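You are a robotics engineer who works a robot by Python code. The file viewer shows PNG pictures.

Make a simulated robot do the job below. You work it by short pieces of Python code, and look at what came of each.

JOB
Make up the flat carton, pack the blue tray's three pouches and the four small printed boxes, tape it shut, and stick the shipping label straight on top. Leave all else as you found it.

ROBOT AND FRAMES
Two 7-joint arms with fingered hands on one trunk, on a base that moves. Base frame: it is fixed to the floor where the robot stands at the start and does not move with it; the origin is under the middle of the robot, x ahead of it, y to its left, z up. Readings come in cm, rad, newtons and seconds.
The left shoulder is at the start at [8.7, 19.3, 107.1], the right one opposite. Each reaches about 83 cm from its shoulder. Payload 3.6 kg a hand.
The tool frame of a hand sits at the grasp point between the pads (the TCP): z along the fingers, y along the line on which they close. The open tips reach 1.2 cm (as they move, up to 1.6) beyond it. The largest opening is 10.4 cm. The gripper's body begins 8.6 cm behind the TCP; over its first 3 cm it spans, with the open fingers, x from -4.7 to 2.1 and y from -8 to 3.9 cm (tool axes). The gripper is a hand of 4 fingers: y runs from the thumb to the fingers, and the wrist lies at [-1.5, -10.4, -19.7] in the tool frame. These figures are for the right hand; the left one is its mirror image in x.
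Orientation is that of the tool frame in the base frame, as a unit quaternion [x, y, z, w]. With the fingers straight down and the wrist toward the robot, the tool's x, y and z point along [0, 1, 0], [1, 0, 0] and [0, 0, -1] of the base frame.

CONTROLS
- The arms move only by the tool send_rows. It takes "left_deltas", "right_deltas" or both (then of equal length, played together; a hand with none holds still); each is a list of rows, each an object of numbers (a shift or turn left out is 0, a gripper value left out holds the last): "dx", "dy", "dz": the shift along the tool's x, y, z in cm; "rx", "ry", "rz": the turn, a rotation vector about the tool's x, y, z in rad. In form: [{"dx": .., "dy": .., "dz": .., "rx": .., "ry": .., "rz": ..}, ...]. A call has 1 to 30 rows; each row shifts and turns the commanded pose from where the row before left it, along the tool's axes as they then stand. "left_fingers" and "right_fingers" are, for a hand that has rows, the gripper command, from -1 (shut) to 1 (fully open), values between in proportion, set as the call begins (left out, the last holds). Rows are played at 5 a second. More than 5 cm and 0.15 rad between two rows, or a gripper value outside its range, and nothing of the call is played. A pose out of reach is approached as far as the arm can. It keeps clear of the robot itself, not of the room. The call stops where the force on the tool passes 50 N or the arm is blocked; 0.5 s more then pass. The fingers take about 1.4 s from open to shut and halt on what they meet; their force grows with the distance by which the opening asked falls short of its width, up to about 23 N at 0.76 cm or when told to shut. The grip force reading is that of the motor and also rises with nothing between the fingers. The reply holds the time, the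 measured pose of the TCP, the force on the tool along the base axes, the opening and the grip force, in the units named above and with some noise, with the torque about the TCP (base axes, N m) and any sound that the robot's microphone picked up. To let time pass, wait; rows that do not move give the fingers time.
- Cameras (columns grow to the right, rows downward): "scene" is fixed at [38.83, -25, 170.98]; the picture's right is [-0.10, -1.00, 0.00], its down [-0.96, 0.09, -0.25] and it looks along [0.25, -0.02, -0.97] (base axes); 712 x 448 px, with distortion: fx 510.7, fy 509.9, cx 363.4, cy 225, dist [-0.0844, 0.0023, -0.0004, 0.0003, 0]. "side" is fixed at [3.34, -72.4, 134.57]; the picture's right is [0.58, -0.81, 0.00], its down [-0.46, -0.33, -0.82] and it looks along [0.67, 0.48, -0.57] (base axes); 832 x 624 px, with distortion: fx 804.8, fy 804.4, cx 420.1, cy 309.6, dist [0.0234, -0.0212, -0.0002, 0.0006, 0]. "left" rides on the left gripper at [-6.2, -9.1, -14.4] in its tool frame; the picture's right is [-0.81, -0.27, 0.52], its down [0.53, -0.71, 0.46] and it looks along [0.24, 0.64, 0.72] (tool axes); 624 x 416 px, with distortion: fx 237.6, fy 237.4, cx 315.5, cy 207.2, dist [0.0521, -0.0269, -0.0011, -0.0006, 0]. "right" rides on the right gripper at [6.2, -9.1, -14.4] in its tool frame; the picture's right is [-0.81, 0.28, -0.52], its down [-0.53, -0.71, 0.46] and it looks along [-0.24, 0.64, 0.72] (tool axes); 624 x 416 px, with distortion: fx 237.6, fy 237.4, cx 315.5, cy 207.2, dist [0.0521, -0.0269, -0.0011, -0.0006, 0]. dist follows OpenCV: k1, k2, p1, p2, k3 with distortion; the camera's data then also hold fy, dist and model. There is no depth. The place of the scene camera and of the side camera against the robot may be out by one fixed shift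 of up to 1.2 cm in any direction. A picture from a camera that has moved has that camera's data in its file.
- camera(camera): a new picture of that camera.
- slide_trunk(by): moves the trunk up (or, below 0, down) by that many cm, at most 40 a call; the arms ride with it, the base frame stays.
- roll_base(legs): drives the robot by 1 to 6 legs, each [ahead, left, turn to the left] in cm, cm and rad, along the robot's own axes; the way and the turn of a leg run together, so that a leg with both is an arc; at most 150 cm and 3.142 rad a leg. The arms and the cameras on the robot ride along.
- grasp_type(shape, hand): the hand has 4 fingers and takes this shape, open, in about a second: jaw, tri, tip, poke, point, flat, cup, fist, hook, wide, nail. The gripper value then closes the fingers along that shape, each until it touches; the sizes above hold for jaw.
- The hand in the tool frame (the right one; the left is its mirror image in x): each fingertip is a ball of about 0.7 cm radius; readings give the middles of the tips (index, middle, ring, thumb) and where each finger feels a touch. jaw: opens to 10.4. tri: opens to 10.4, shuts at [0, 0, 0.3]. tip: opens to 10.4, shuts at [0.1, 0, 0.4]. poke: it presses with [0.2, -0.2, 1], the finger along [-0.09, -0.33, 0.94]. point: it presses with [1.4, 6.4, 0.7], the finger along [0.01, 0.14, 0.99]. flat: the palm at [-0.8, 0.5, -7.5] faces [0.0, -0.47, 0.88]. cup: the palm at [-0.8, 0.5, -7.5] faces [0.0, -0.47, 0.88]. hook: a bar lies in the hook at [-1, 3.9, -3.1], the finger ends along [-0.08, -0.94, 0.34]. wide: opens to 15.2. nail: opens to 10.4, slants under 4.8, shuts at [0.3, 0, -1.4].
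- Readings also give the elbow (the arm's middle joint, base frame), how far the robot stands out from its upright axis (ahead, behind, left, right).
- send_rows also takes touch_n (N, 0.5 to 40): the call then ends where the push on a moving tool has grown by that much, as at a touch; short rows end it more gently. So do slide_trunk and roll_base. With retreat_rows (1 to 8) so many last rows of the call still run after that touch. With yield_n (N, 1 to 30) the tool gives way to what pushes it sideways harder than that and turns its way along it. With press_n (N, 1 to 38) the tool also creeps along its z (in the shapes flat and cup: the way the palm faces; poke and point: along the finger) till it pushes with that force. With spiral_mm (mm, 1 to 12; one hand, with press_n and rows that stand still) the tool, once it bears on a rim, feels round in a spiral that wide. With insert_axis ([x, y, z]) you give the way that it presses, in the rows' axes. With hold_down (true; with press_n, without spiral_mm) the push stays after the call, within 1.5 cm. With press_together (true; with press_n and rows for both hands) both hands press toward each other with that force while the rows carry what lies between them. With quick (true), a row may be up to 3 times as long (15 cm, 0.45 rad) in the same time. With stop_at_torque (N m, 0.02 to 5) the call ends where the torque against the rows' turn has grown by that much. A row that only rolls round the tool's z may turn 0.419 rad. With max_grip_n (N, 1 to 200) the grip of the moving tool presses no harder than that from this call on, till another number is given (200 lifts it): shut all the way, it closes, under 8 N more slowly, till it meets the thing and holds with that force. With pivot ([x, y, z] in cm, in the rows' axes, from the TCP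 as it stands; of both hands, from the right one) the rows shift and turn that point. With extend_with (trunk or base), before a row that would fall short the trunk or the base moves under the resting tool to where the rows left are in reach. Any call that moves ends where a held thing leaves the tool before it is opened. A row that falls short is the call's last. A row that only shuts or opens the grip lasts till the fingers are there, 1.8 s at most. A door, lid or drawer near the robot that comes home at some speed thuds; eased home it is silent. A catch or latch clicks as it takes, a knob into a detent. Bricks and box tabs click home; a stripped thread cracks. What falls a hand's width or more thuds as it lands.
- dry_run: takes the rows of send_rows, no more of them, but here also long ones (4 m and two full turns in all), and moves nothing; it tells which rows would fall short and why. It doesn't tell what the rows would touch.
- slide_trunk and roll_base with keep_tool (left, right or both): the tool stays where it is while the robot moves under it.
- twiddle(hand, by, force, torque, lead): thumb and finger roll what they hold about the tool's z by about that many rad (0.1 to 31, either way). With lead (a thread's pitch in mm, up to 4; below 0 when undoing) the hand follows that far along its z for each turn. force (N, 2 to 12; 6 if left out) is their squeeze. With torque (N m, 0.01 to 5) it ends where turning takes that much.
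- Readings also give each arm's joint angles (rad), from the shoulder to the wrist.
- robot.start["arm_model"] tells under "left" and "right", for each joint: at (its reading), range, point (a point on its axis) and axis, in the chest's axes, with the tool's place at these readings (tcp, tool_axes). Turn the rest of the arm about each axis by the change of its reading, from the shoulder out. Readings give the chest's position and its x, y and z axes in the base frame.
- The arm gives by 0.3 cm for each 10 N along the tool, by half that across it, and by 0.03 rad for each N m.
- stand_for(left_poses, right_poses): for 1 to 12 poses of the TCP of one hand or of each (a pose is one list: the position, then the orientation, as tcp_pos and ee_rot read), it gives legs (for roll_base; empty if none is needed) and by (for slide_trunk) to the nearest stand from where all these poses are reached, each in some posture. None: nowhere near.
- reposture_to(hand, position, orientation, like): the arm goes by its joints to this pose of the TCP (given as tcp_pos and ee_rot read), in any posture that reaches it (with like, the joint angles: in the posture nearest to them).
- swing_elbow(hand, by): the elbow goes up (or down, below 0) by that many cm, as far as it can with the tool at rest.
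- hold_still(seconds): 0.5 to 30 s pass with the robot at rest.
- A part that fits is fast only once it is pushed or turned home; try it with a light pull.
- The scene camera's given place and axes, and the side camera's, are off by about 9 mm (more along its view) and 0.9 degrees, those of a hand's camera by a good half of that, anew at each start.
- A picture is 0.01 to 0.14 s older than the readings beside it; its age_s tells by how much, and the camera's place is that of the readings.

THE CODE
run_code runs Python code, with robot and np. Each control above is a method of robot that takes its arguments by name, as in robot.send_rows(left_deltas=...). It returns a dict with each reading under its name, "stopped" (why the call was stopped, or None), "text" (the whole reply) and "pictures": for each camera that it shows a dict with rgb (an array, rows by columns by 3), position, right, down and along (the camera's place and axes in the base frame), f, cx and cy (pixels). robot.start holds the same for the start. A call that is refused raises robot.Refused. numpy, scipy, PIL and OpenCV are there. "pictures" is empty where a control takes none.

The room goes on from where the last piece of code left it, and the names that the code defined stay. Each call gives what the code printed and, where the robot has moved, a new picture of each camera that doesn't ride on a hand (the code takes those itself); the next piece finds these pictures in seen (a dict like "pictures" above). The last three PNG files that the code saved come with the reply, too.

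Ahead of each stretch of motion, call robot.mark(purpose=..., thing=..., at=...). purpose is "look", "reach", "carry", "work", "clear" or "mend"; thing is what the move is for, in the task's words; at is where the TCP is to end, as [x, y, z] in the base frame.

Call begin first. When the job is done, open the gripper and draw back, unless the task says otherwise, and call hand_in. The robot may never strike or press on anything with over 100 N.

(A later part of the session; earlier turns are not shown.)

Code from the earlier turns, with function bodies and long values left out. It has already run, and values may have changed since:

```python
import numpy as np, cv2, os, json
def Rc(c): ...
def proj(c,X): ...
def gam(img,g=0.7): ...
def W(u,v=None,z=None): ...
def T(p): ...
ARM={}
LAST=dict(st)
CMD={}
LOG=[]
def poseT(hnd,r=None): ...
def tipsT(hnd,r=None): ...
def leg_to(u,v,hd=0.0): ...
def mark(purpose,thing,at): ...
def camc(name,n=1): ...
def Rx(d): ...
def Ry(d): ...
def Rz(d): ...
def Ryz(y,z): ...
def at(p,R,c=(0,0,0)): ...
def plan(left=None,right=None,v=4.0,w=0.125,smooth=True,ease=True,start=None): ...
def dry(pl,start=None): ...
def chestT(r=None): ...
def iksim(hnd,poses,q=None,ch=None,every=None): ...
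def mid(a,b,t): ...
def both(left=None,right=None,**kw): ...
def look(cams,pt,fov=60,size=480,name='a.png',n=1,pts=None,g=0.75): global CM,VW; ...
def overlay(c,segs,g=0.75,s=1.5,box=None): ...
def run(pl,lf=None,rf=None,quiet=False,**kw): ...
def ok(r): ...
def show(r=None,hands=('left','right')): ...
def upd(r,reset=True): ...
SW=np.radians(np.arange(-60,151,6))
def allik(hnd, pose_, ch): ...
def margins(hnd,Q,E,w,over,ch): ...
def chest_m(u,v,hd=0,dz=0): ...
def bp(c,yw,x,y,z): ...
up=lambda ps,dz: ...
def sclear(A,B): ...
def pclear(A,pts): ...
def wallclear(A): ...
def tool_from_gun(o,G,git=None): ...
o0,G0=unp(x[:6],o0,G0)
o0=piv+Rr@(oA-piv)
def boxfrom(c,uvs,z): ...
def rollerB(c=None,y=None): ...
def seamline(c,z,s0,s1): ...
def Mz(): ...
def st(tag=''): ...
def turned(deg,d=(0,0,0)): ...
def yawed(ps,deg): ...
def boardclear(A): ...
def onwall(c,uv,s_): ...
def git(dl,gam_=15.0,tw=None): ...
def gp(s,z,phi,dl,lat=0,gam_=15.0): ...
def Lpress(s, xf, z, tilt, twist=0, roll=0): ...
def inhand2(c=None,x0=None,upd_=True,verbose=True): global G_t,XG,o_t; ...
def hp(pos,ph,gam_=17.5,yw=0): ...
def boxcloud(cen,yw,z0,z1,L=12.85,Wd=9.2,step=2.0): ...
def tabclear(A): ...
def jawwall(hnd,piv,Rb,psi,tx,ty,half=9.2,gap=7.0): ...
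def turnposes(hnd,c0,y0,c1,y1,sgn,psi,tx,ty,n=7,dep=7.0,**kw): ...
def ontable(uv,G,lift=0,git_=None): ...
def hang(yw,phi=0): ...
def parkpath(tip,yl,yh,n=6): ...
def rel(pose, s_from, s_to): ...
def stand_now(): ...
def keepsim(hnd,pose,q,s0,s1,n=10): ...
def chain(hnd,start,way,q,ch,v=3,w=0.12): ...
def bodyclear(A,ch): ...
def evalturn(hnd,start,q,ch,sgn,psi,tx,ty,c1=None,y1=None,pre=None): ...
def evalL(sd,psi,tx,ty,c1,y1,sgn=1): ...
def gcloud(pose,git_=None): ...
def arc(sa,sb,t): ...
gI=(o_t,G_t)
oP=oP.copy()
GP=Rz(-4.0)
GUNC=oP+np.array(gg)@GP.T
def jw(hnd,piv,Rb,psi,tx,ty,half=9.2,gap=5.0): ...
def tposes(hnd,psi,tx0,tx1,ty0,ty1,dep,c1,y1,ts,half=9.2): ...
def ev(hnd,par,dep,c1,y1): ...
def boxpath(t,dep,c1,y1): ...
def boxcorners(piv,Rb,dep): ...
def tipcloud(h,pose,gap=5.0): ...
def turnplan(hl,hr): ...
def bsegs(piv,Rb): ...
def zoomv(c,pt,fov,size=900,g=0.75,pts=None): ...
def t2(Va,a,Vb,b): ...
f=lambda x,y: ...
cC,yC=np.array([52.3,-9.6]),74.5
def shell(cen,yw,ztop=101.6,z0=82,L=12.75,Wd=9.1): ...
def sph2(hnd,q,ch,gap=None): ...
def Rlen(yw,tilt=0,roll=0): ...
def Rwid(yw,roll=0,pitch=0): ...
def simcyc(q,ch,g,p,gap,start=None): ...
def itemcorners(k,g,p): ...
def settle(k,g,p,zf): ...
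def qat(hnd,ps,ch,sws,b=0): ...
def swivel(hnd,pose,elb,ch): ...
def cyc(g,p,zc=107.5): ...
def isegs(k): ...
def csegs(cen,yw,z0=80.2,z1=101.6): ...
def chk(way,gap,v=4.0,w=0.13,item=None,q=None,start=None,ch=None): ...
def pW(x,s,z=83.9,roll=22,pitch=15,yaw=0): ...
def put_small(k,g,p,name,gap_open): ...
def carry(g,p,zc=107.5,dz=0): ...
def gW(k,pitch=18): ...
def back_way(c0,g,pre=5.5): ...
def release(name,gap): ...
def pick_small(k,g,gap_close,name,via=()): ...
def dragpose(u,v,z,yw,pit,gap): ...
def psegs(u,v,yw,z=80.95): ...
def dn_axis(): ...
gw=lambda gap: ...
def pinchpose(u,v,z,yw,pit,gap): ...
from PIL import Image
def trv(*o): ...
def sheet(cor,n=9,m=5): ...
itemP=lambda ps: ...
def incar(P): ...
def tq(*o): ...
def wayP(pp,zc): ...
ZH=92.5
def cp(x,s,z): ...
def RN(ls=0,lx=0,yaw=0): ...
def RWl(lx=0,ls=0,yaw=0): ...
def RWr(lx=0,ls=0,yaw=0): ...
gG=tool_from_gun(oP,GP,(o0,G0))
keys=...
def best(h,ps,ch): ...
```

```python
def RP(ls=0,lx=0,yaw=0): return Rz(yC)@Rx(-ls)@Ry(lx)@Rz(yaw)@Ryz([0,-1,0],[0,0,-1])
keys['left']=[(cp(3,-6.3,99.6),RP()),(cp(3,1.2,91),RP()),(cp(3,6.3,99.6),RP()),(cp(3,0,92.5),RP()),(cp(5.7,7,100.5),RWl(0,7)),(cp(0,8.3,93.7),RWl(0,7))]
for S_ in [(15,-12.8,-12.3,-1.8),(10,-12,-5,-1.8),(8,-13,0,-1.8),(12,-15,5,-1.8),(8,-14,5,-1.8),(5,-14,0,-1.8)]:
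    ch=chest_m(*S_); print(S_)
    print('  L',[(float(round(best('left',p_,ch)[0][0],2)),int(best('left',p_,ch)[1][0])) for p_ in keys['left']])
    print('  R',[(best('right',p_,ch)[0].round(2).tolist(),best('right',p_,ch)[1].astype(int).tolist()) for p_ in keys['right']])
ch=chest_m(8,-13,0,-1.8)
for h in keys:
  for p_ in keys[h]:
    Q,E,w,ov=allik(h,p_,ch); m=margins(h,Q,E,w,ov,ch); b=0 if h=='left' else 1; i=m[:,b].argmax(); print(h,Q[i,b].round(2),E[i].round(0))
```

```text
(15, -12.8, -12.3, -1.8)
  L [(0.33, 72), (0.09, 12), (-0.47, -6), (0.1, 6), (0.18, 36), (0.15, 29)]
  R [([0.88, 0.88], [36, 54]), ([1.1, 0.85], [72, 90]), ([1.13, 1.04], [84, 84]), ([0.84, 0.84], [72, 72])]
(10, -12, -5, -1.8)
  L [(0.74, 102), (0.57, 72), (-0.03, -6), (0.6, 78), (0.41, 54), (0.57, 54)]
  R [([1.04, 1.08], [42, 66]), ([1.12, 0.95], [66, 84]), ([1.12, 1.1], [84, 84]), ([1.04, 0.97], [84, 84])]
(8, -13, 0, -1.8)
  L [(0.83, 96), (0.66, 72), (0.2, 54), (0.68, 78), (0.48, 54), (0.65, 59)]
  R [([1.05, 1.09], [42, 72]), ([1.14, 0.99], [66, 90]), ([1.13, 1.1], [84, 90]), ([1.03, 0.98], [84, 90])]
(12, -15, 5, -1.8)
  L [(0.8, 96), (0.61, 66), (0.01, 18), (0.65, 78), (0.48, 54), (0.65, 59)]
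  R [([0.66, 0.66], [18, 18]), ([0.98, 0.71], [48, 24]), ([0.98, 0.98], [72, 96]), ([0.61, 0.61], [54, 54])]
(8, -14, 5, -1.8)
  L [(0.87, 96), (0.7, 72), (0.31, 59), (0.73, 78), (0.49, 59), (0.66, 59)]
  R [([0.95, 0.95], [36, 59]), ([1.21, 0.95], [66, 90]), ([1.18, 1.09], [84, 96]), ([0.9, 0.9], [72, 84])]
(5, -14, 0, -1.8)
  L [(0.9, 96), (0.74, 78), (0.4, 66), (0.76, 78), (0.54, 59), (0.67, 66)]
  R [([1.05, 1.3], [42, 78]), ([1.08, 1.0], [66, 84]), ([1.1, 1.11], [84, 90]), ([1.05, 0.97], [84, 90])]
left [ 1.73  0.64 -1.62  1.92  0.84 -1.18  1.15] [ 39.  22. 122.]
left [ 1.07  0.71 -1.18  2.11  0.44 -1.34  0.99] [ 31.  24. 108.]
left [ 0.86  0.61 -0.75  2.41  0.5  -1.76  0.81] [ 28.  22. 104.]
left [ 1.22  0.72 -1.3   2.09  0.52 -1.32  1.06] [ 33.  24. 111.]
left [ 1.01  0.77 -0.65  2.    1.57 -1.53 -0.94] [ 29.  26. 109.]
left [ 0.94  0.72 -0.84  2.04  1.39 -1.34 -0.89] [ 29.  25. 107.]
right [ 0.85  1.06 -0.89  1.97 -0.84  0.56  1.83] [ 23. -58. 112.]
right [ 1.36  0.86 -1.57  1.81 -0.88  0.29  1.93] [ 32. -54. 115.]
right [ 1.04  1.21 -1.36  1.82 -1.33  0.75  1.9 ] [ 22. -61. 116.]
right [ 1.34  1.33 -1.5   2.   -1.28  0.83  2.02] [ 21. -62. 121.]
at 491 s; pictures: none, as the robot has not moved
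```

```python
l_=[l for l in LOG if abs(l['left_finger_gap']-12.5)<0.1][-2]; p_,R_=poseT('left',l_); TW=(tipsT('left',l_)-p_)@R_; print(TW.round(2))
FL_={'far':(np.array([0,-1,0.]),12.6),'near':(np.array([0,1,0.]),12.6),'left':(np.array([1,0,0.]),9.05),'right':(np.array([-1,0,0.]),9.05)}
def fpt(f,th,rho,lam,off=0.85):
    e,hw=FL_[f]; t=np.radians(th); U=np.array([0,0,1.]); a=np.abs(np.array([e[1],e[0],0]))
    return cp(*(e*hw+U*ZH+rho*(U*np.cos(t)-e*np.sin(t))+off*(e*np.cos(t)+U*np.sin(t))+lam*a))
def flapcloud(f,th,n=12):
    half=8.7 if f in('far','near') else 12.4
    return np.array([fpt(f,th,r_,l_,0) for r_ in np.linspace(0,9.1,8) for l_ in np.linspace(-half,half,n)])
rho=lambda th,r0=7.9,r1=6.4: float(np.interp(th,[0,45,120],[r0,r1,r1]))
XL=3.0
far=[at(fpt('far',th,rho(th),XL-0.6),RP(0),TW[0]) for th in (0,15,30,45,60,75,90,110)]
far0=[at(fpt('far',0,11.5,XL-0.6,2.2),RP(0),TW[0]),at(fpt('far',0,8.2,XL-0.6,1.8),RP(0),TW[0])]
lsn=lambda th: float(np.interp(th,[0,30,60,92,120],[2,12,11,0,0]))
near=[at(fpt('near',th,rho(th,7.9,6.0),XL),RP(lsn(th)),TW[3]) for th in (0,15,30,45,60,75)]
hold=(cp(XL,0,ZH+0.85-0.1-0.9),RP(0))
near0=[(far[-1][0]+[0,0,8.5],RP(0)),at(fpt('near',0,11.0,XL,0.3),RP(1),TW[3]),at(fpt('near',0,8.3,XL,1.7),RP(2),TW[3])]
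for nm,L_ in(('far',far0+far),('near',near0+near+[hold])):
    for p_,R_ in L_: print(nm,incar(p_)[0].round(1),incar(p_+TW[[0,3]]@R_.T).round(1).tolist())
B1=(7,-13.5,2,-1.8); ch1=chest_m(*B1); s0=stand_now(); print(s0)
c0=CMD['left']; cu=(cp(0.5,-2,106),RWl(-8,3,5))
pl=plan(left=[(np.r_[c0[0][:2]+[0.7,0],100],c0[1]),cu]); o=iksim('left',pl['left']); qL=keepsim('left',cu,o[-1][0],s0,B1); print(o[-1][0].round(2),qL[0].round(2),qL[1])
qR=keepsim('right',CMD['right'],np.array(LAST['right_joint angles']),s0,B1); print(qR[0].round(2),qR[1],qR[2].round(0))
pl=plan(left=far0+far+near0+near+[hold],start={'left':cu}); o=iksim('left',pl['left'],qL[0],ch1,every=4)
S=[sph2('left',x[0],ch1,12.4) for x in o]; side=np.vstack([flapcloud('left',0),flapcloud('right',0)])
print('side',min(pclear(A,side) for A in S),'wall',min(wallclear(A) for A in S),'body',min(bodyclear(A,ch1) for A in S))
```

```text
[[-0.54  6.72 -0.28]
 [ 1.06  6.96 -0.23]
 [ 2.71  6.93 -0.57]
 [ 0.04 -6.98 -0.3 ]]
far [  2.9  -8.1 103.7] [[2.4, -14.8, 104.0], [3.0, -1.1, 104.0]]
far [  2.9  -7.7 100.4] [[2.4, -14.4, 100.7], [3.0, -0.7, 100.7]]
far [  2.9  -6.7 100.1] [[2.4, -13.4, 100.4], [3.0, 0.3, 100.4]]
far [ 2.9 -4.8 99.6] [[2.4, -11.5, 99.9], [3.0, 2.2, 99.9]]
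far [ 2.9 -3.2 98.6] [[2.4, -9.9, 98.9], [3.0, 3.8, 98.9]]
far [ 2.9 -2.  97.3] [[2.4, -8.7, 97.6], [3.0, 5.0, 97.6]]
far [ 2.9 -0.8 96.2] [[2.4, -7.5, 96.4], [3.0, 6.2, 96.5]]
far [ 2.9  0.1 94.7] [[2.4, -6.6, 95.0], [3.0, 7.1, 95.0]]
far [ 2.9  0.5 93.1] [[2.4, -6.2, 93.4], [3.0, 7.5, 93.4]]
far [ 2.9  0.4 90.8] [[2.4, -6.3, 91.1], [3.0, 7.4, 91.1]]
near [ 2.9  0.4 99.3] [[2.4, -6.3, 99.6], [3.0, 7.4, 99.6]]
near [  3.    5.9 103.3] [[2.4, -0.8, 103.7], [3.0, 12.9, 103.5]]
near [  3.    7.3 100.7] [[2.4, 0.6, 101.3], [3.0, 14.3, 100.8]]
near [  3.    6.5 100.3] [[2.4, -0.2, 100.9], [3.0, 13.4, 100.4]]
near [  3.    4.6 100.3] [[2.4, -2.1, 101.4], [3.0, 11.5, 99.7]]
near [ 3.   3.1 99.8] [[2.4, -3.4, 101.5], [3.0, 10.0, 98.7]]
near [ 3.   2.1 98.4] [[2.4, -4.5, 100.1], [3.0, 9.0, 97.3]]
near [ 3.   0.9 97.3] [[2.4, -5.6, 98.8], [3.0, 7.8, 96.2]]
near [ 3.   0.1 95.3] [[2.4, -6.6, 96.2], [3.0, 7.0, 94.9]]
near [ 3.   0.  92.4] [[2.5, -6.7, 92.6], [3.0, 7.0, 92.6]]
(np.float64(20.25105923912297), np.float64(-13.025202481863085), np.float64(-13.488058230589022), np.float64(-1.7699999999999818))
[ 1.41  1.04 -0.97  2.38  1.6  -1.35 -0.27] [ 1.57  0.49 -1.1   1.59  1.61 -1.48 -0.77] 5.071511219232231e-14
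[ 1.64  1.21 -2.13  1.89  0.79  0.35  2.59] 2.7406677854782103e-14 [ 25. -61. 121.]
l 0 [ 1.56  0.49 -1.1   1.6   1.59 -1.46 -0.72] err 0.0 elb [ 38.  19. 118.] wr [ 56.  -2. 127.]
l 4 [ 1.54  0.54 -1.1   1.66  1.38 -1.31 -0.26] err 0.0 elb [ 37.  20. 118.] wr [ 55.  -1. 126.]
l 8 [ 1.51  0.55 -1.13  1.73  1.08 -1.28  0.3 ] err 0.0 elb [ 37.  21. 117.] wr [ 53.  -2. 125.]
l 12 [ 1.47  0.51 -1.15  1.79  0.79 -1.41  0.83] err 0.0 elb [ 37.  19. 116.] wr [ 51.  -5. 123.]
l 16 [ 1.2   0.68 -1.27  2.05  0.52 -1.3   1.  ] err 0.0 elb [ 31.  24. 110.] wr [ 43.  -2. 112.]
l 20 [ 1.36  0.75 -1.14  2.31  0.74 -1.56  1.06] err 0.0 elb [ 32.  26. 115.] wr [ 39.  -1. 122.]
l 24 [ 1.21  0.74 -1.24  2.21  0.4  -1.31  1.08] err 0.0 elb [ 30.  26. 111.] wr [ 40.  -2. 115.]
l 26 [ 1.22  0.67 -1.27  2.03  0.54 -1.3   1.  ] err 0.0 elb [ 31.  24. 111.] wr [ 43.  -2. 112.]
side 1.3342327562207656 wall 4.746355326046167 body 12.72477942600824
at 491 s; pictures: none, as the robot has not moved
```

```python
c0=CMD['left']; way=[(np.r_[c0[0][:2]+[0.7,0],100],c0[1]),cu]; pl,c,q=chk(way,4.5); assert c>0.5
mark('clear','Toraja pouch',cu[0]); ok(run(pl,quiet=True))
mark('reach','carton top flaps',far0[-1][0])
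r=robot.roll_base(legs=[leg_to(B1[0],B1[1],np.radians(B1[2]))],keep_tool='both'); upd(r); show(r); print(stand_now())
sc=camc('scene',3); sd=camc('side',2)
Image.fromarray(overlay(sc,csegs(cC,yC),s=3.2,box=(180,160,440,430))).save('a.png'); Image.fromarray(overlay(sd,csegs(cC,yC),s=2,box=(20,40,520,500))).save('b.png')
```

```text
7 rows err 0.0 m 0.08 j4 | arm 8.4 hand 1.5 item 9.0 wall 5.9 board 37.2 | elb [ 51.  25. 119.] [ 1.41  1.04 -0.97  2.38  1.6  -1.35 -0.27]
t 496.4 
L p [ 54.44  -9.59 106.31] y [-0.18 -0.97 -0.13] z [ 0.08  0.12 -0.99] F [-0.4  0.6 -0.1] M [-0.02 -0.   -0.03] gap 4.56 0.0 elb [ 38.  19. 118.] q [ 1.59  0.49 -1.08  1.6   1.62 -1.5  -0.77] touch 
R p [ 51.46 -26.51  97.58] y [ 0.72  0.   -0.69] z [0.08 0.99 0.09] F [-0.1  0.8  0.8] M [ 0.02 -0.01  0.02] gap 5.1 0.1 elb [ 25. -61. 121.] q [ 1.65  1.22 -2.1   1.9   0.79  0.34  2.59] touch 
(np.float64(7.207565276236791), np.float64(-13.809909586553625), np.float64(1.6953233403777932), np.float64(-1.759999999999991))
at 496 s; pictures: scene, side, a.png, b.png
```

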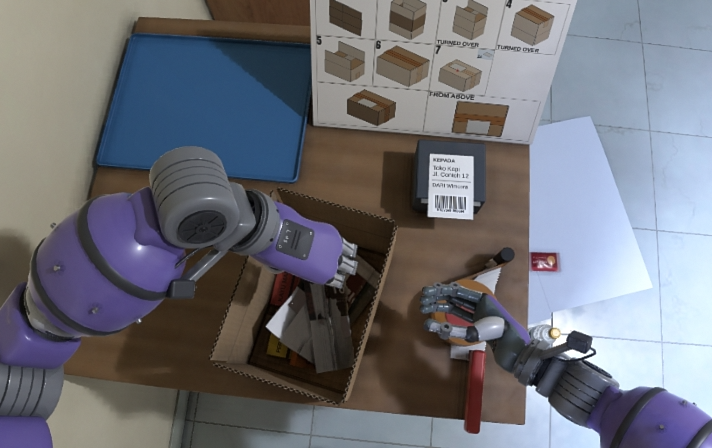

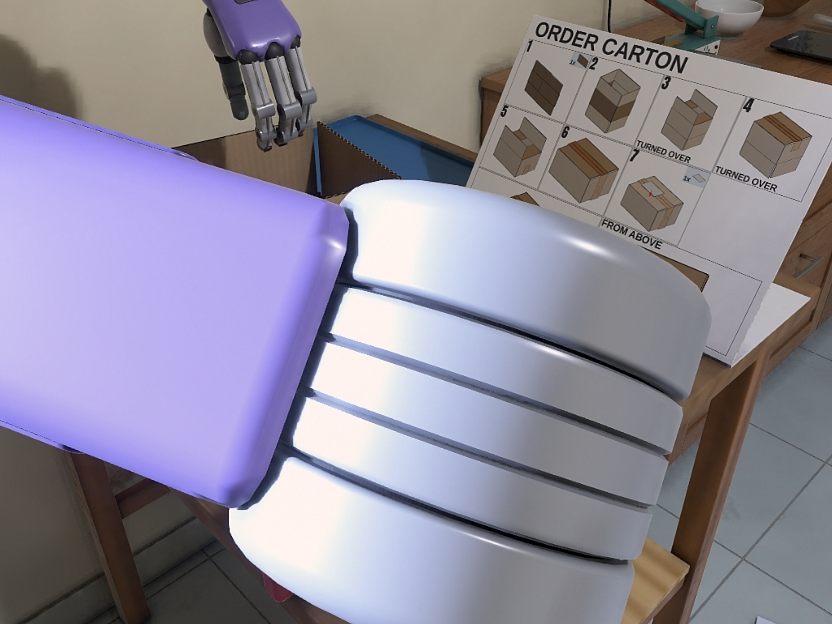

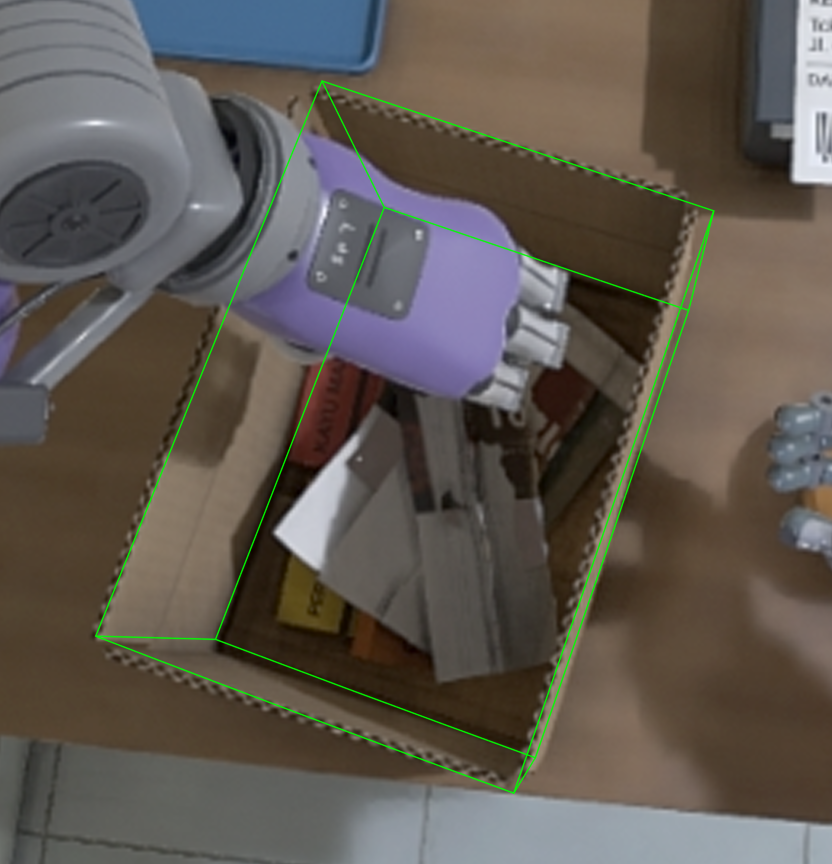

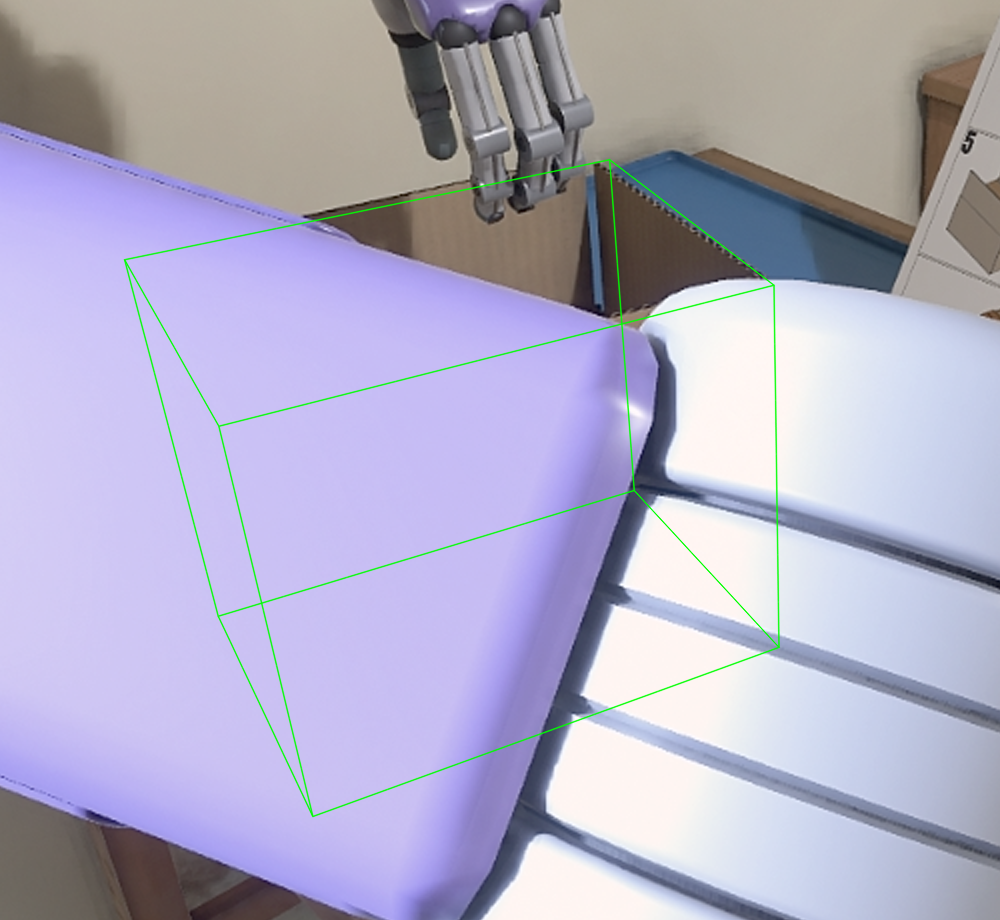

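```python
def orthoB(c,cen,yw,z,s=26,hx=13,hs=16,g=0.8):
    xs=hx-(np.arange(int(2*hx*s))+.5)/s; ss=-hs+(np.arange(int(2*hs*s))+.5)/s; X,S_=np.meshgrid(xs,ss)
    P=np.stack([X,S_,np.full_like(X,z)],-1).reshape(-1,3)@Rz(yw).T+[cen[0],cen[1],0]; Xw=W(P); uv=proj(c,Xw); Y=(Xw-c['position'])@Rc(c).T
    uv[(Y[:,2]<1)|(np.hypot(Y[:,0],Y[:,1])>1.75*Y[:,2])]=-10; uv=uv.reshape(X.shape+(2,)).astype(np.float32)
    im=gam(cv2.remap(c['rgb'],uv[...,0],uv[...,1],cv2.INTER_CUBIC),g).copy()
    for x in(-9.1,0,9.1):
        for y in range(0,im.shape[0],12): cv2.circle(im,(int((hx-x)*s),y),1,(0,255,0),-1)
    for y in(-12.65,0,12.65):
        for x in range(0,im.shape[1],12): cv2.circle(im,(x,int((y+hs)*s)),1,(0,255,0),-1)
    return im
cC2=np.array([52.25,-9.25]); yC2=76.2
cl=camc('left',2)
Image.fromarray(np.hstack([orthoB(sc,cC2,yC2,101.6,g=0.6),orthoB(cl,cC2,yC2,101.6,g=0.6),orthoB(cl,cC2,yC2,80.7,g=0.5)[:,40:-40]])).save('a.png')
```

```text
at 496 s; pictures: a.png
```

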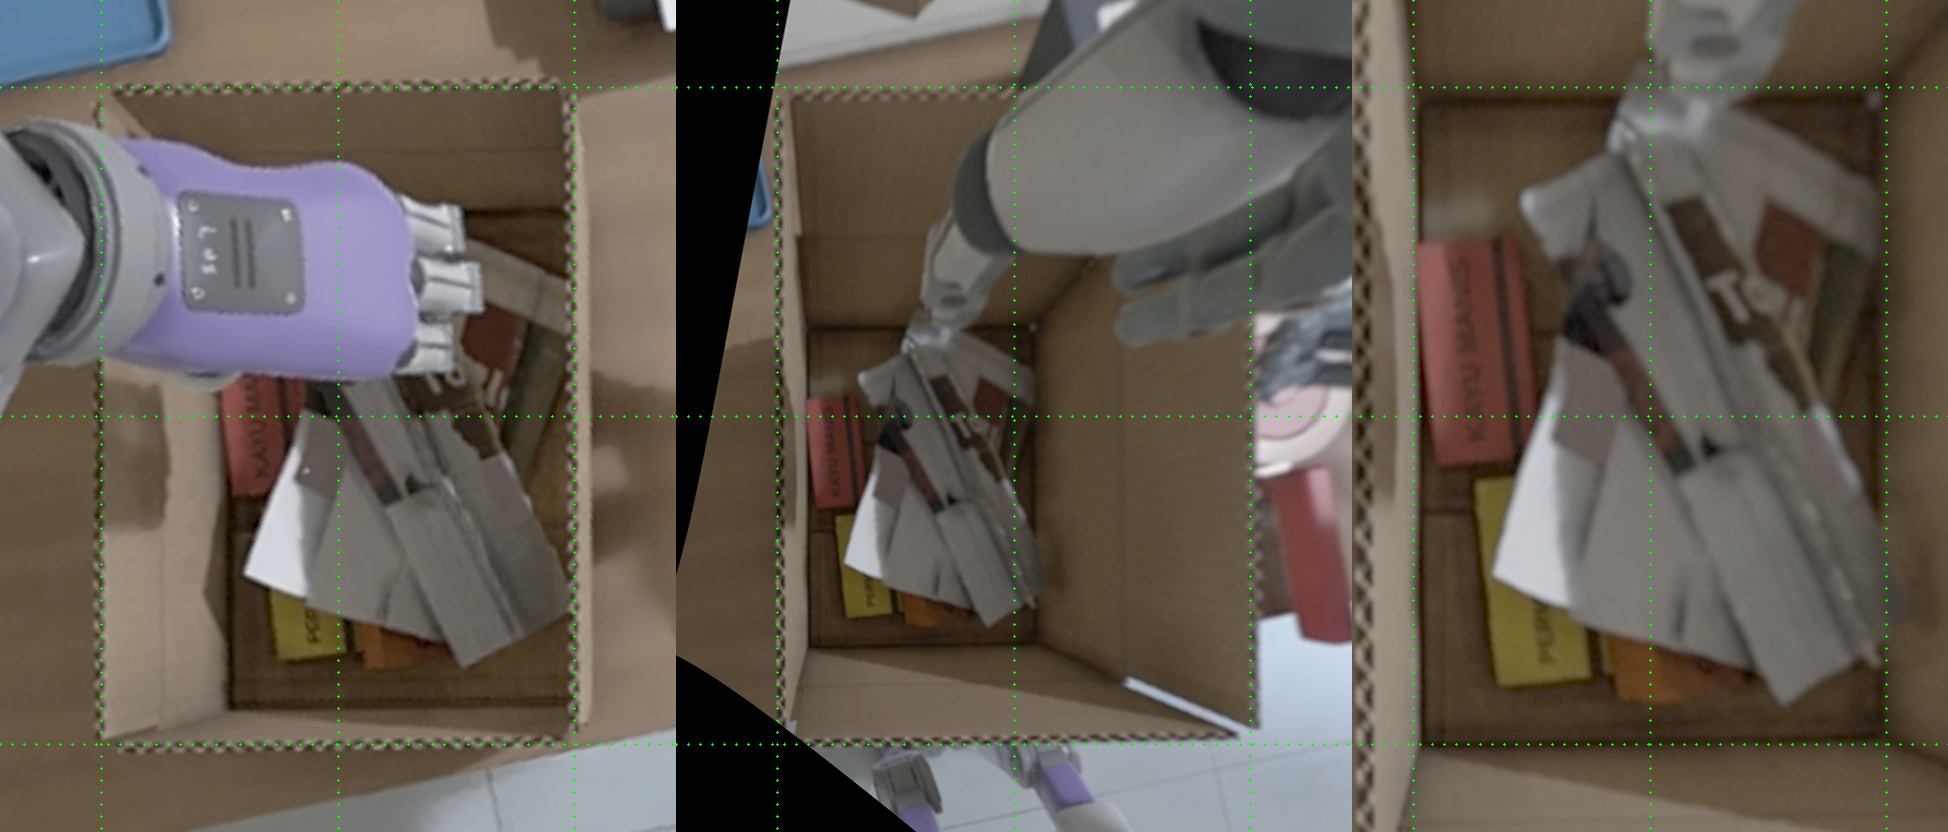

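```python
cC=np.array([52.2,-9.25]); yC=76.3; SH=shell(cC,yC); ch=chestT()
def mkshort():
    far=[at(fpt('far',th,rho(th),XL-0.6),RP(0),TW[0]) for th in (0,15,30,45,60,75,90,110)]
    far0=[at(fpt('far',0,11.5,XL-0.6,2.2),RP(0),TW[0]),at(fpt('far',0,8.2,XL-0.6,1.8),RP(0),TW[0])]
    near=[at(fpt('near',th,rho(th,7.9,6.0),XL),RP(lsn(th)),TW[3]) for th in (0,15,30,45,60,75)]
    hold=(cp(XL,0,ZH+0.85-0.3-1.0),RP(0))
    near0=[(far[-1][0]+[0,0,8.5],RP(0)),at(fpt('near',0,11.0,XL,0.3),RP(1),TW[3]),at(fpt('near',0,8.3,XL,1.7),RP(2),TW[3])]
    return far0,far,near0,near,hold
far0,far,near0,near,hold=mkshort()
TR0=np.array([[0.6,0.75,0.4],[-1.1,0.75,0.4],[-2.7,0.8,0],[0,-0.8,0.3]])
R_st=at(fpt('right',0,7.9,-1.5,2.6),RWr(-42),TR0[0])
pl=both(left=far0,right=[(CMD['right'][0]+[-1,0,2.5],mid(CMD['right'][1],R_st[1],0.5)),R_st],w=0.135)
oL=iksim('left',pl['left']); oR=iksim('right',pl['right'],every=3)
print(len(oL),min(pclear(sph2('left',x[0],ch,12.4),SH) for x in oL),min(pclear(sph2('right',x[0],ch,5 if i<5 else 0),SH) for i,x in enumerate(oR)),min(pclear(sph2('right',x[0],ch,5),GUNC[:,:3]) for x in oR),min(sclear(sph2('left',a[0],ch,12.4),sph2('right',b[0],ch,0)) for a,b in zip(oL,oR)))
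r=dry(pl)
```

```text
r 0 [ 1.63  1.22 -2.08  1.89  0.78  0.35  2.53] err 0.0 elb [ 25. -61. 121.] wr [ 41. -46. 102.]
r 3 [ 1.59  1.23 -2.    1.87  0.67  0.42  2.25] err 0.0 elb [ 25. -61. 121.] wr [ 42. -47. 103.]
r 6 [ 1.57  1.24 -1.94  1.84  0.55  0.49  2.  ] err 0.0 elb [ 25. -61. 121.] wr [ 43. -47. 103.]
r 9 [ 1.56  1.23 -1.89  1.81  0.43  0.56  1.75] err 0.0 elb [ 25. -61. 121.] wr [ 45. -48. 104.]
r 12 [ 1.56  1.21 -1.84  1.8   0.31  0.59  1.5 ] err 0.0 elb [ 26. -61. 120.] wr [ 46. -47. 105.]
r 15 [ 1.56  1.17 -1.79  1.81  0.18  0.58  1.25] err 0.0 elb [ 27. -60. 120.] wr [ 47. -45. 107.]
r 18 [ 1.57  1.13 -1.76  1.84  0.06  0.54  1.07] err 0.0 elb [ 28. -60. 120.] wr [ 48. -43. 108.]
19 1.1979989462589127 0.26236515322333276 6.820697523777413 10.059518436631375
every row is in reach
at 496 s; pictures: scene, side
```

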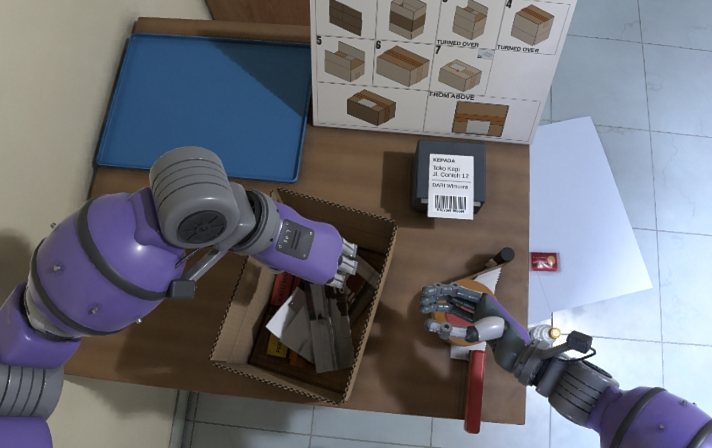

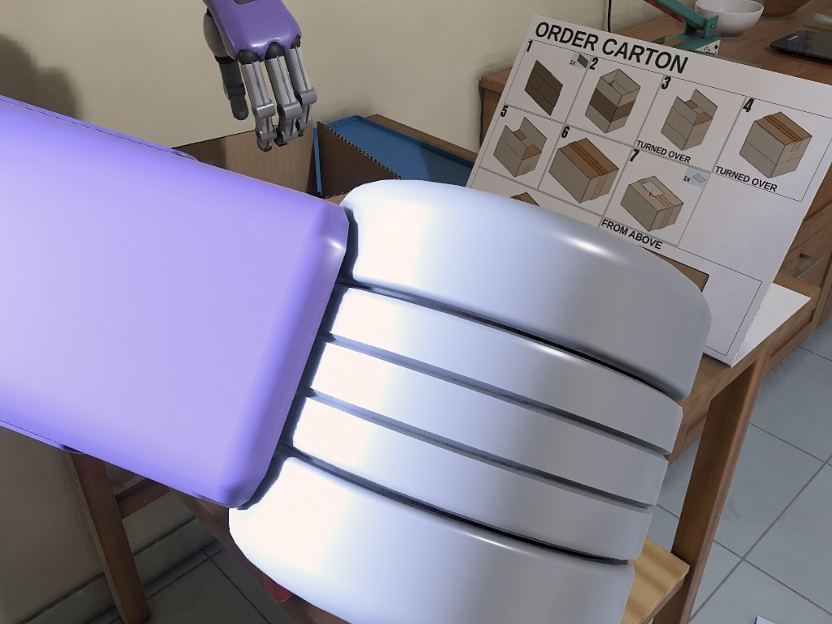

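```python
pl=both(left=far0,right=[(CMD['right'][0]+[-1,-0.8,2.5],mid(CMD['right'][1],R_st[1],0.5)),R_st],w=0.135)
oR=iksim('right',pl['right']); cl_=[round(float(pclear(sph2('right',x[0],ch,5 if i<5 else 0),SH)),1) for i,x in enumerate(oR)]; print(cl_); assert min(cl_)>0.2
mark('reach','far short flap',far0[-1][0]); ok(run(pl,lf=gw(12.4),rf=-1))
mark('work','far short flap',far[-1][0]); r=run(plan(left=far,v=1.7)); print(incar(tipsT('left')).round(1))
look(['scene','left','right'],cp(0,0,95),fov=[35,100,90],size=640,name='a.png')
```

```text
[6.4, 6.5, 6.6, 6.6, 6.6, 6.6, 6.5, 6.4, 6.3, 6.1, 5.8, 5.3, 4.7, 4.1, 3.3, 2.4, 1.6, 0.6, 0.3]
t 500.7 
L p [ 60.49  -8.07 100.3 ] y [ 0.97 -0.23  0.  ] z [ 0.  0. -1.] F [0.9 0.  0.3] M [-0.04 -0.01 -0.02] gap 12.41 0.2 elb [ 36.  20. 114.] q [ 1.42  0.54 -1.15  1.83  0.72 -1.4   0.87] touch 
R p [ 51.11 -21.89 100.2 ] y [0.18 0.72 0.67] z [ 0.16  0.65 -0.74] F [ 0.1 -0.5 -0.5] M [ 0.01 -0.02  0.01] gap 0.01 23.3 elb [ 28. -59. 120.] q [ 1.57  1.13 -1.75  1.85  0.06  0.54  1.08] touch 
t 503.1 
L p [52.61 -6.31 91.14] y [ 0.97 -0.23  0.01] z [ 0.01 -0.   -1.  ] F [ 0.4 -0.   4.5] M [-0.04 -0.29  0.  ] gap 12.38 0.0 elb [ 30.  24. 109.] q [ 1.17  0.69 -1.25  2.06  0.46 -1.31  1.03] touch [None, [1.0, 7.13, 0.63], None, None]
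[[ 2.5 -6.5 91.5]
 [ 4.  -6.5 91.4]
 [ 5.8 -6.8 91.9]
 [ 2.9  7.2 91.5]]
at 503 s; pictures: scene, side, a.png
```

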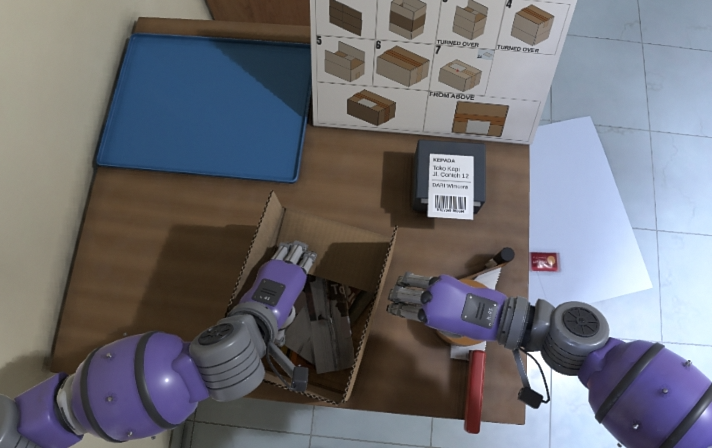

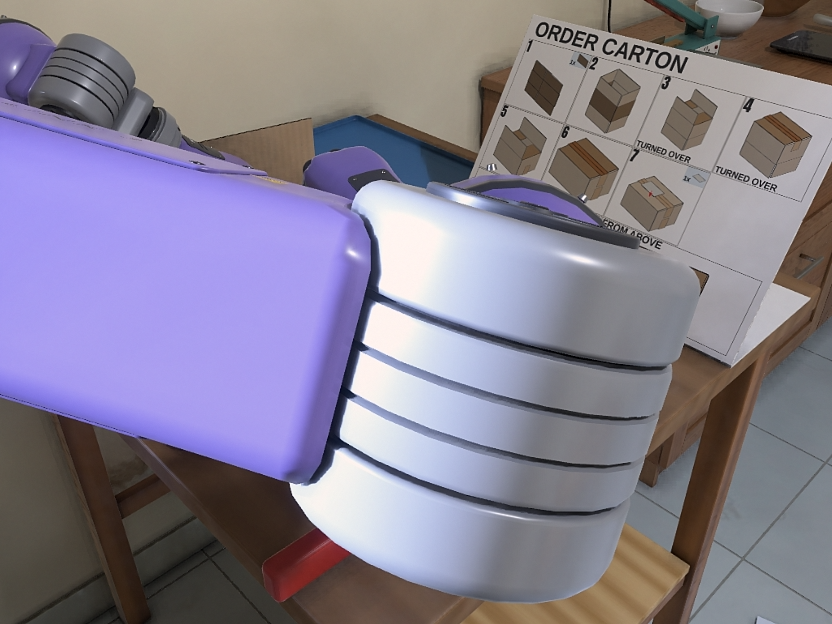

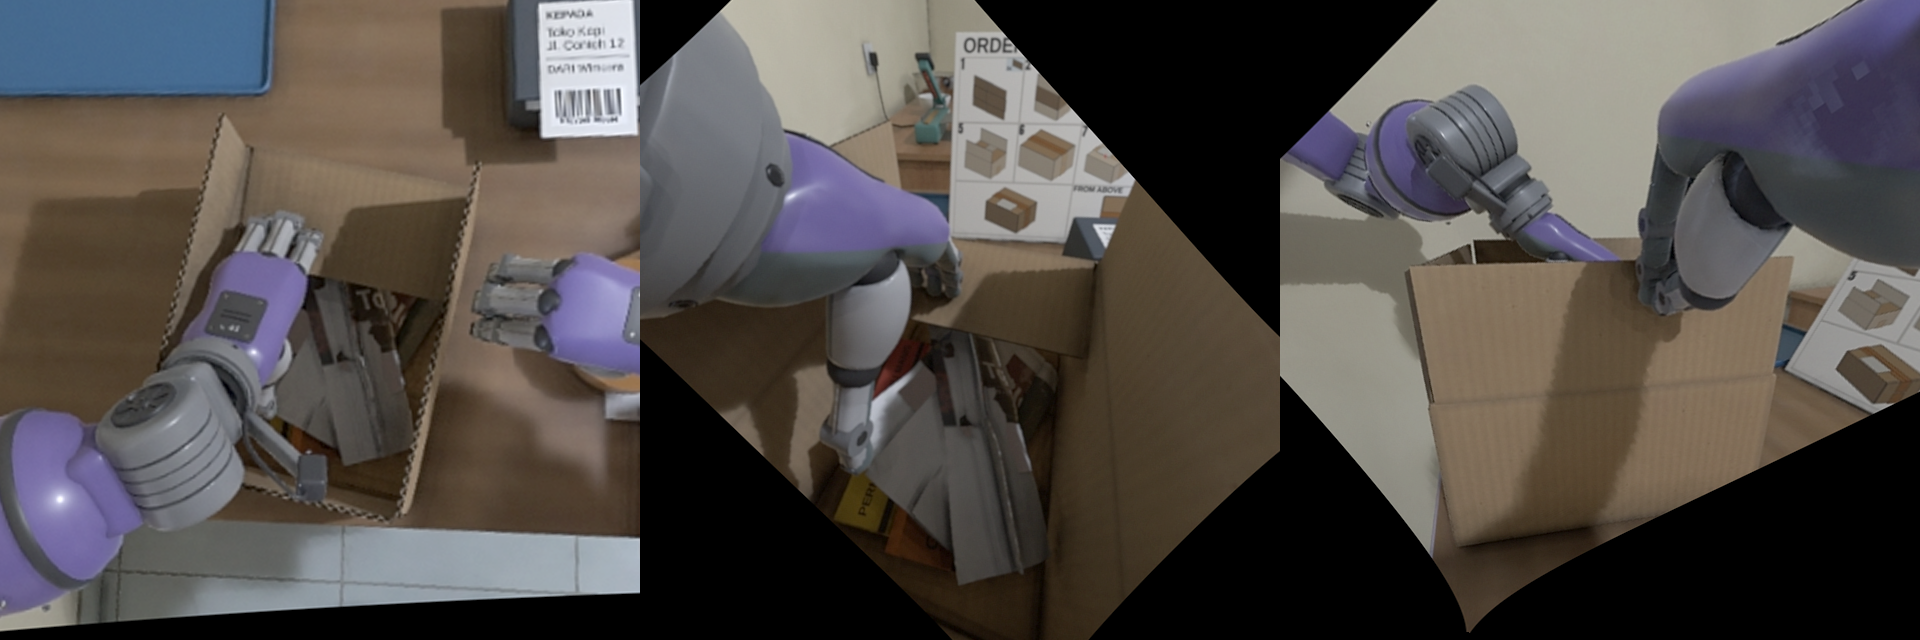

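```python
mark('reach','near short flap',near0[-1][0]); r=run(plan(left=near0,v=3.0)); print(incar(tipsT('left')).round(1))
sc=camc('scene',2); cl=camc('left',2)
def flapsegs(f,th):
    half=8.45 if f in('far','near') else 12.4; P=[fpt(f,th,r_,l_,0) for r_,l_ in((0,-half),(9.1,-half),(9.1,half),(0,half))]
    return [(P[i],P[(i+1)%4]) for i in range(4)]
sg=flapsegs('far',60)+flapsegs('near',0)+flapsegs('left',0)+flapsegs('right',0)
a=overlay(sc,sg,s=3,box=(180,160,440,430)); b=overlay(cl,sg,s=1.95); Image.fromarray(np.hstack([a[:810],b[:810]])).save('a.png')
```

```text
t 505.1 
L p [ 45.76  -4.74 100.74] y [ 0.97 -0.23  0.03] z [ 0.03 -0.01 -1.  ] F [-0.4 -0.8  0.1] M [0.04 0.03 0.01] gap 12.39 0.0 elb [ 30.  27. 113.] q [ 1.25  0.81 -1.13  2.45  0.62 -1.59  1.14] touch 
[[  2.4   0.5 101.2]
 [  4.    0.4 101.2]
 [  5.7   0.3 101.6]
 [  2.8  14.3 100.9]]
at 505 s; pictures: scene, side, a.png
```

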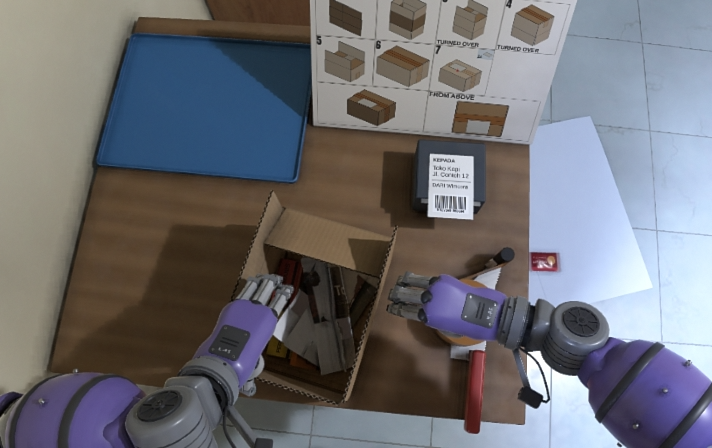

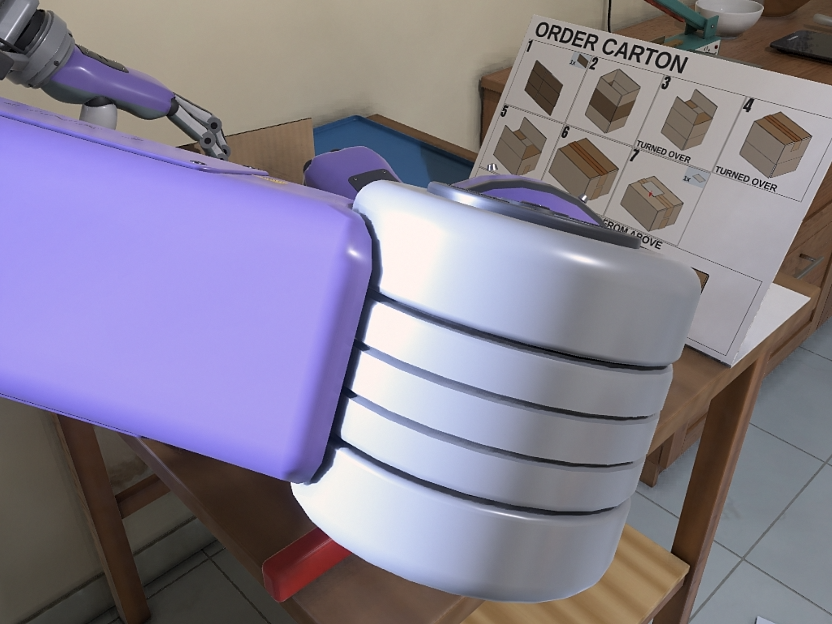

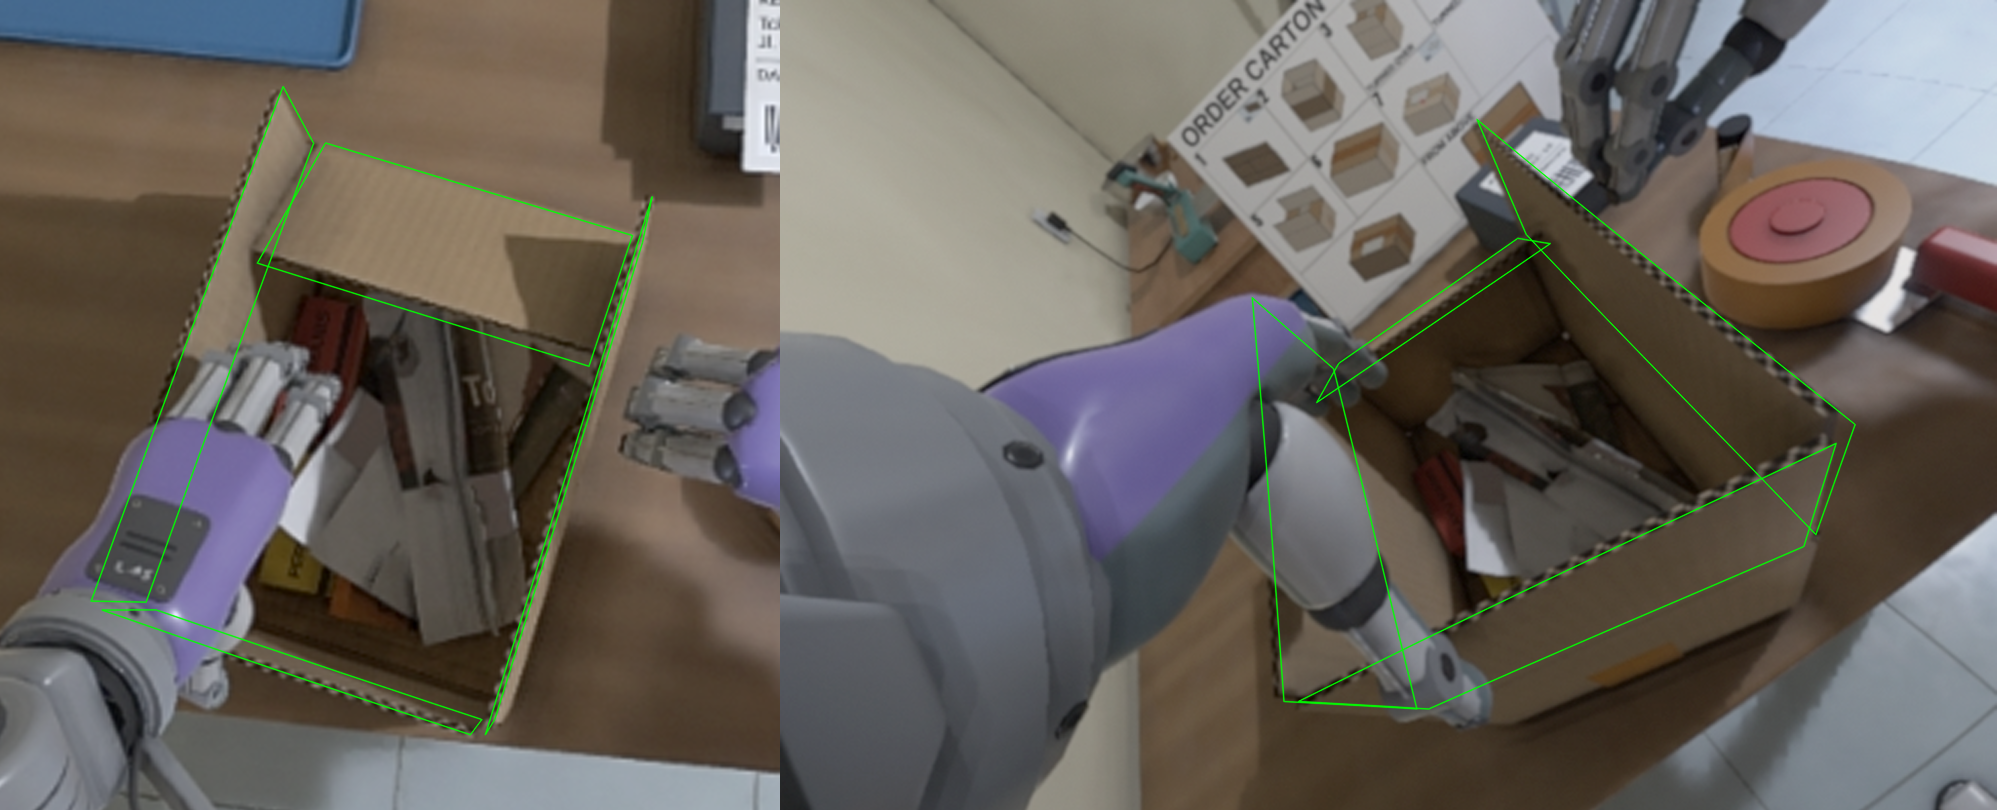

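```python
mark('work','near short flap',hold[0]); r=run(plan(left=near+[hold],v=1.7)); print(incar(tipsT('left')).round(1))
sc=camc('scene',2); cl=camc('left',2)
sg=flapsegs('far',100)+flapsegs('near',100)+flapsegs('left',0)+flapsegs('right',0)
a=overlay(sc,sg,s=3,box=(180,160,440,430)); b=overlay(cl,sg,s=1.95); Image.fromarray(np.hstack([a[:810],b[:810]])).save('a.png')
```

```text
t 507.5 
L p [52.94 -6.42 92.3 ] y [ 0.97 -0.24  0.  ] z [-0. -0. -1.] F [-2.9  1.6  3.4] M [-0.11 -0.1  -0.06] gap 12.36 0.0 elb [ 31.  24. 110.] q [ 1.21  0.69 -1.25  2.06  0.51 -1.32  1.02] touch [None, None, None, [-0.87, -2.54, -6.79]]
[[ 2.4 -6.9 92.6]
 [ 4.  -7.  92.5]
 [ 5.7 -7.1 92.9]
 [ 3.1  7.  92.7]]
at 508 s; pictures: scene, side, a.png
```

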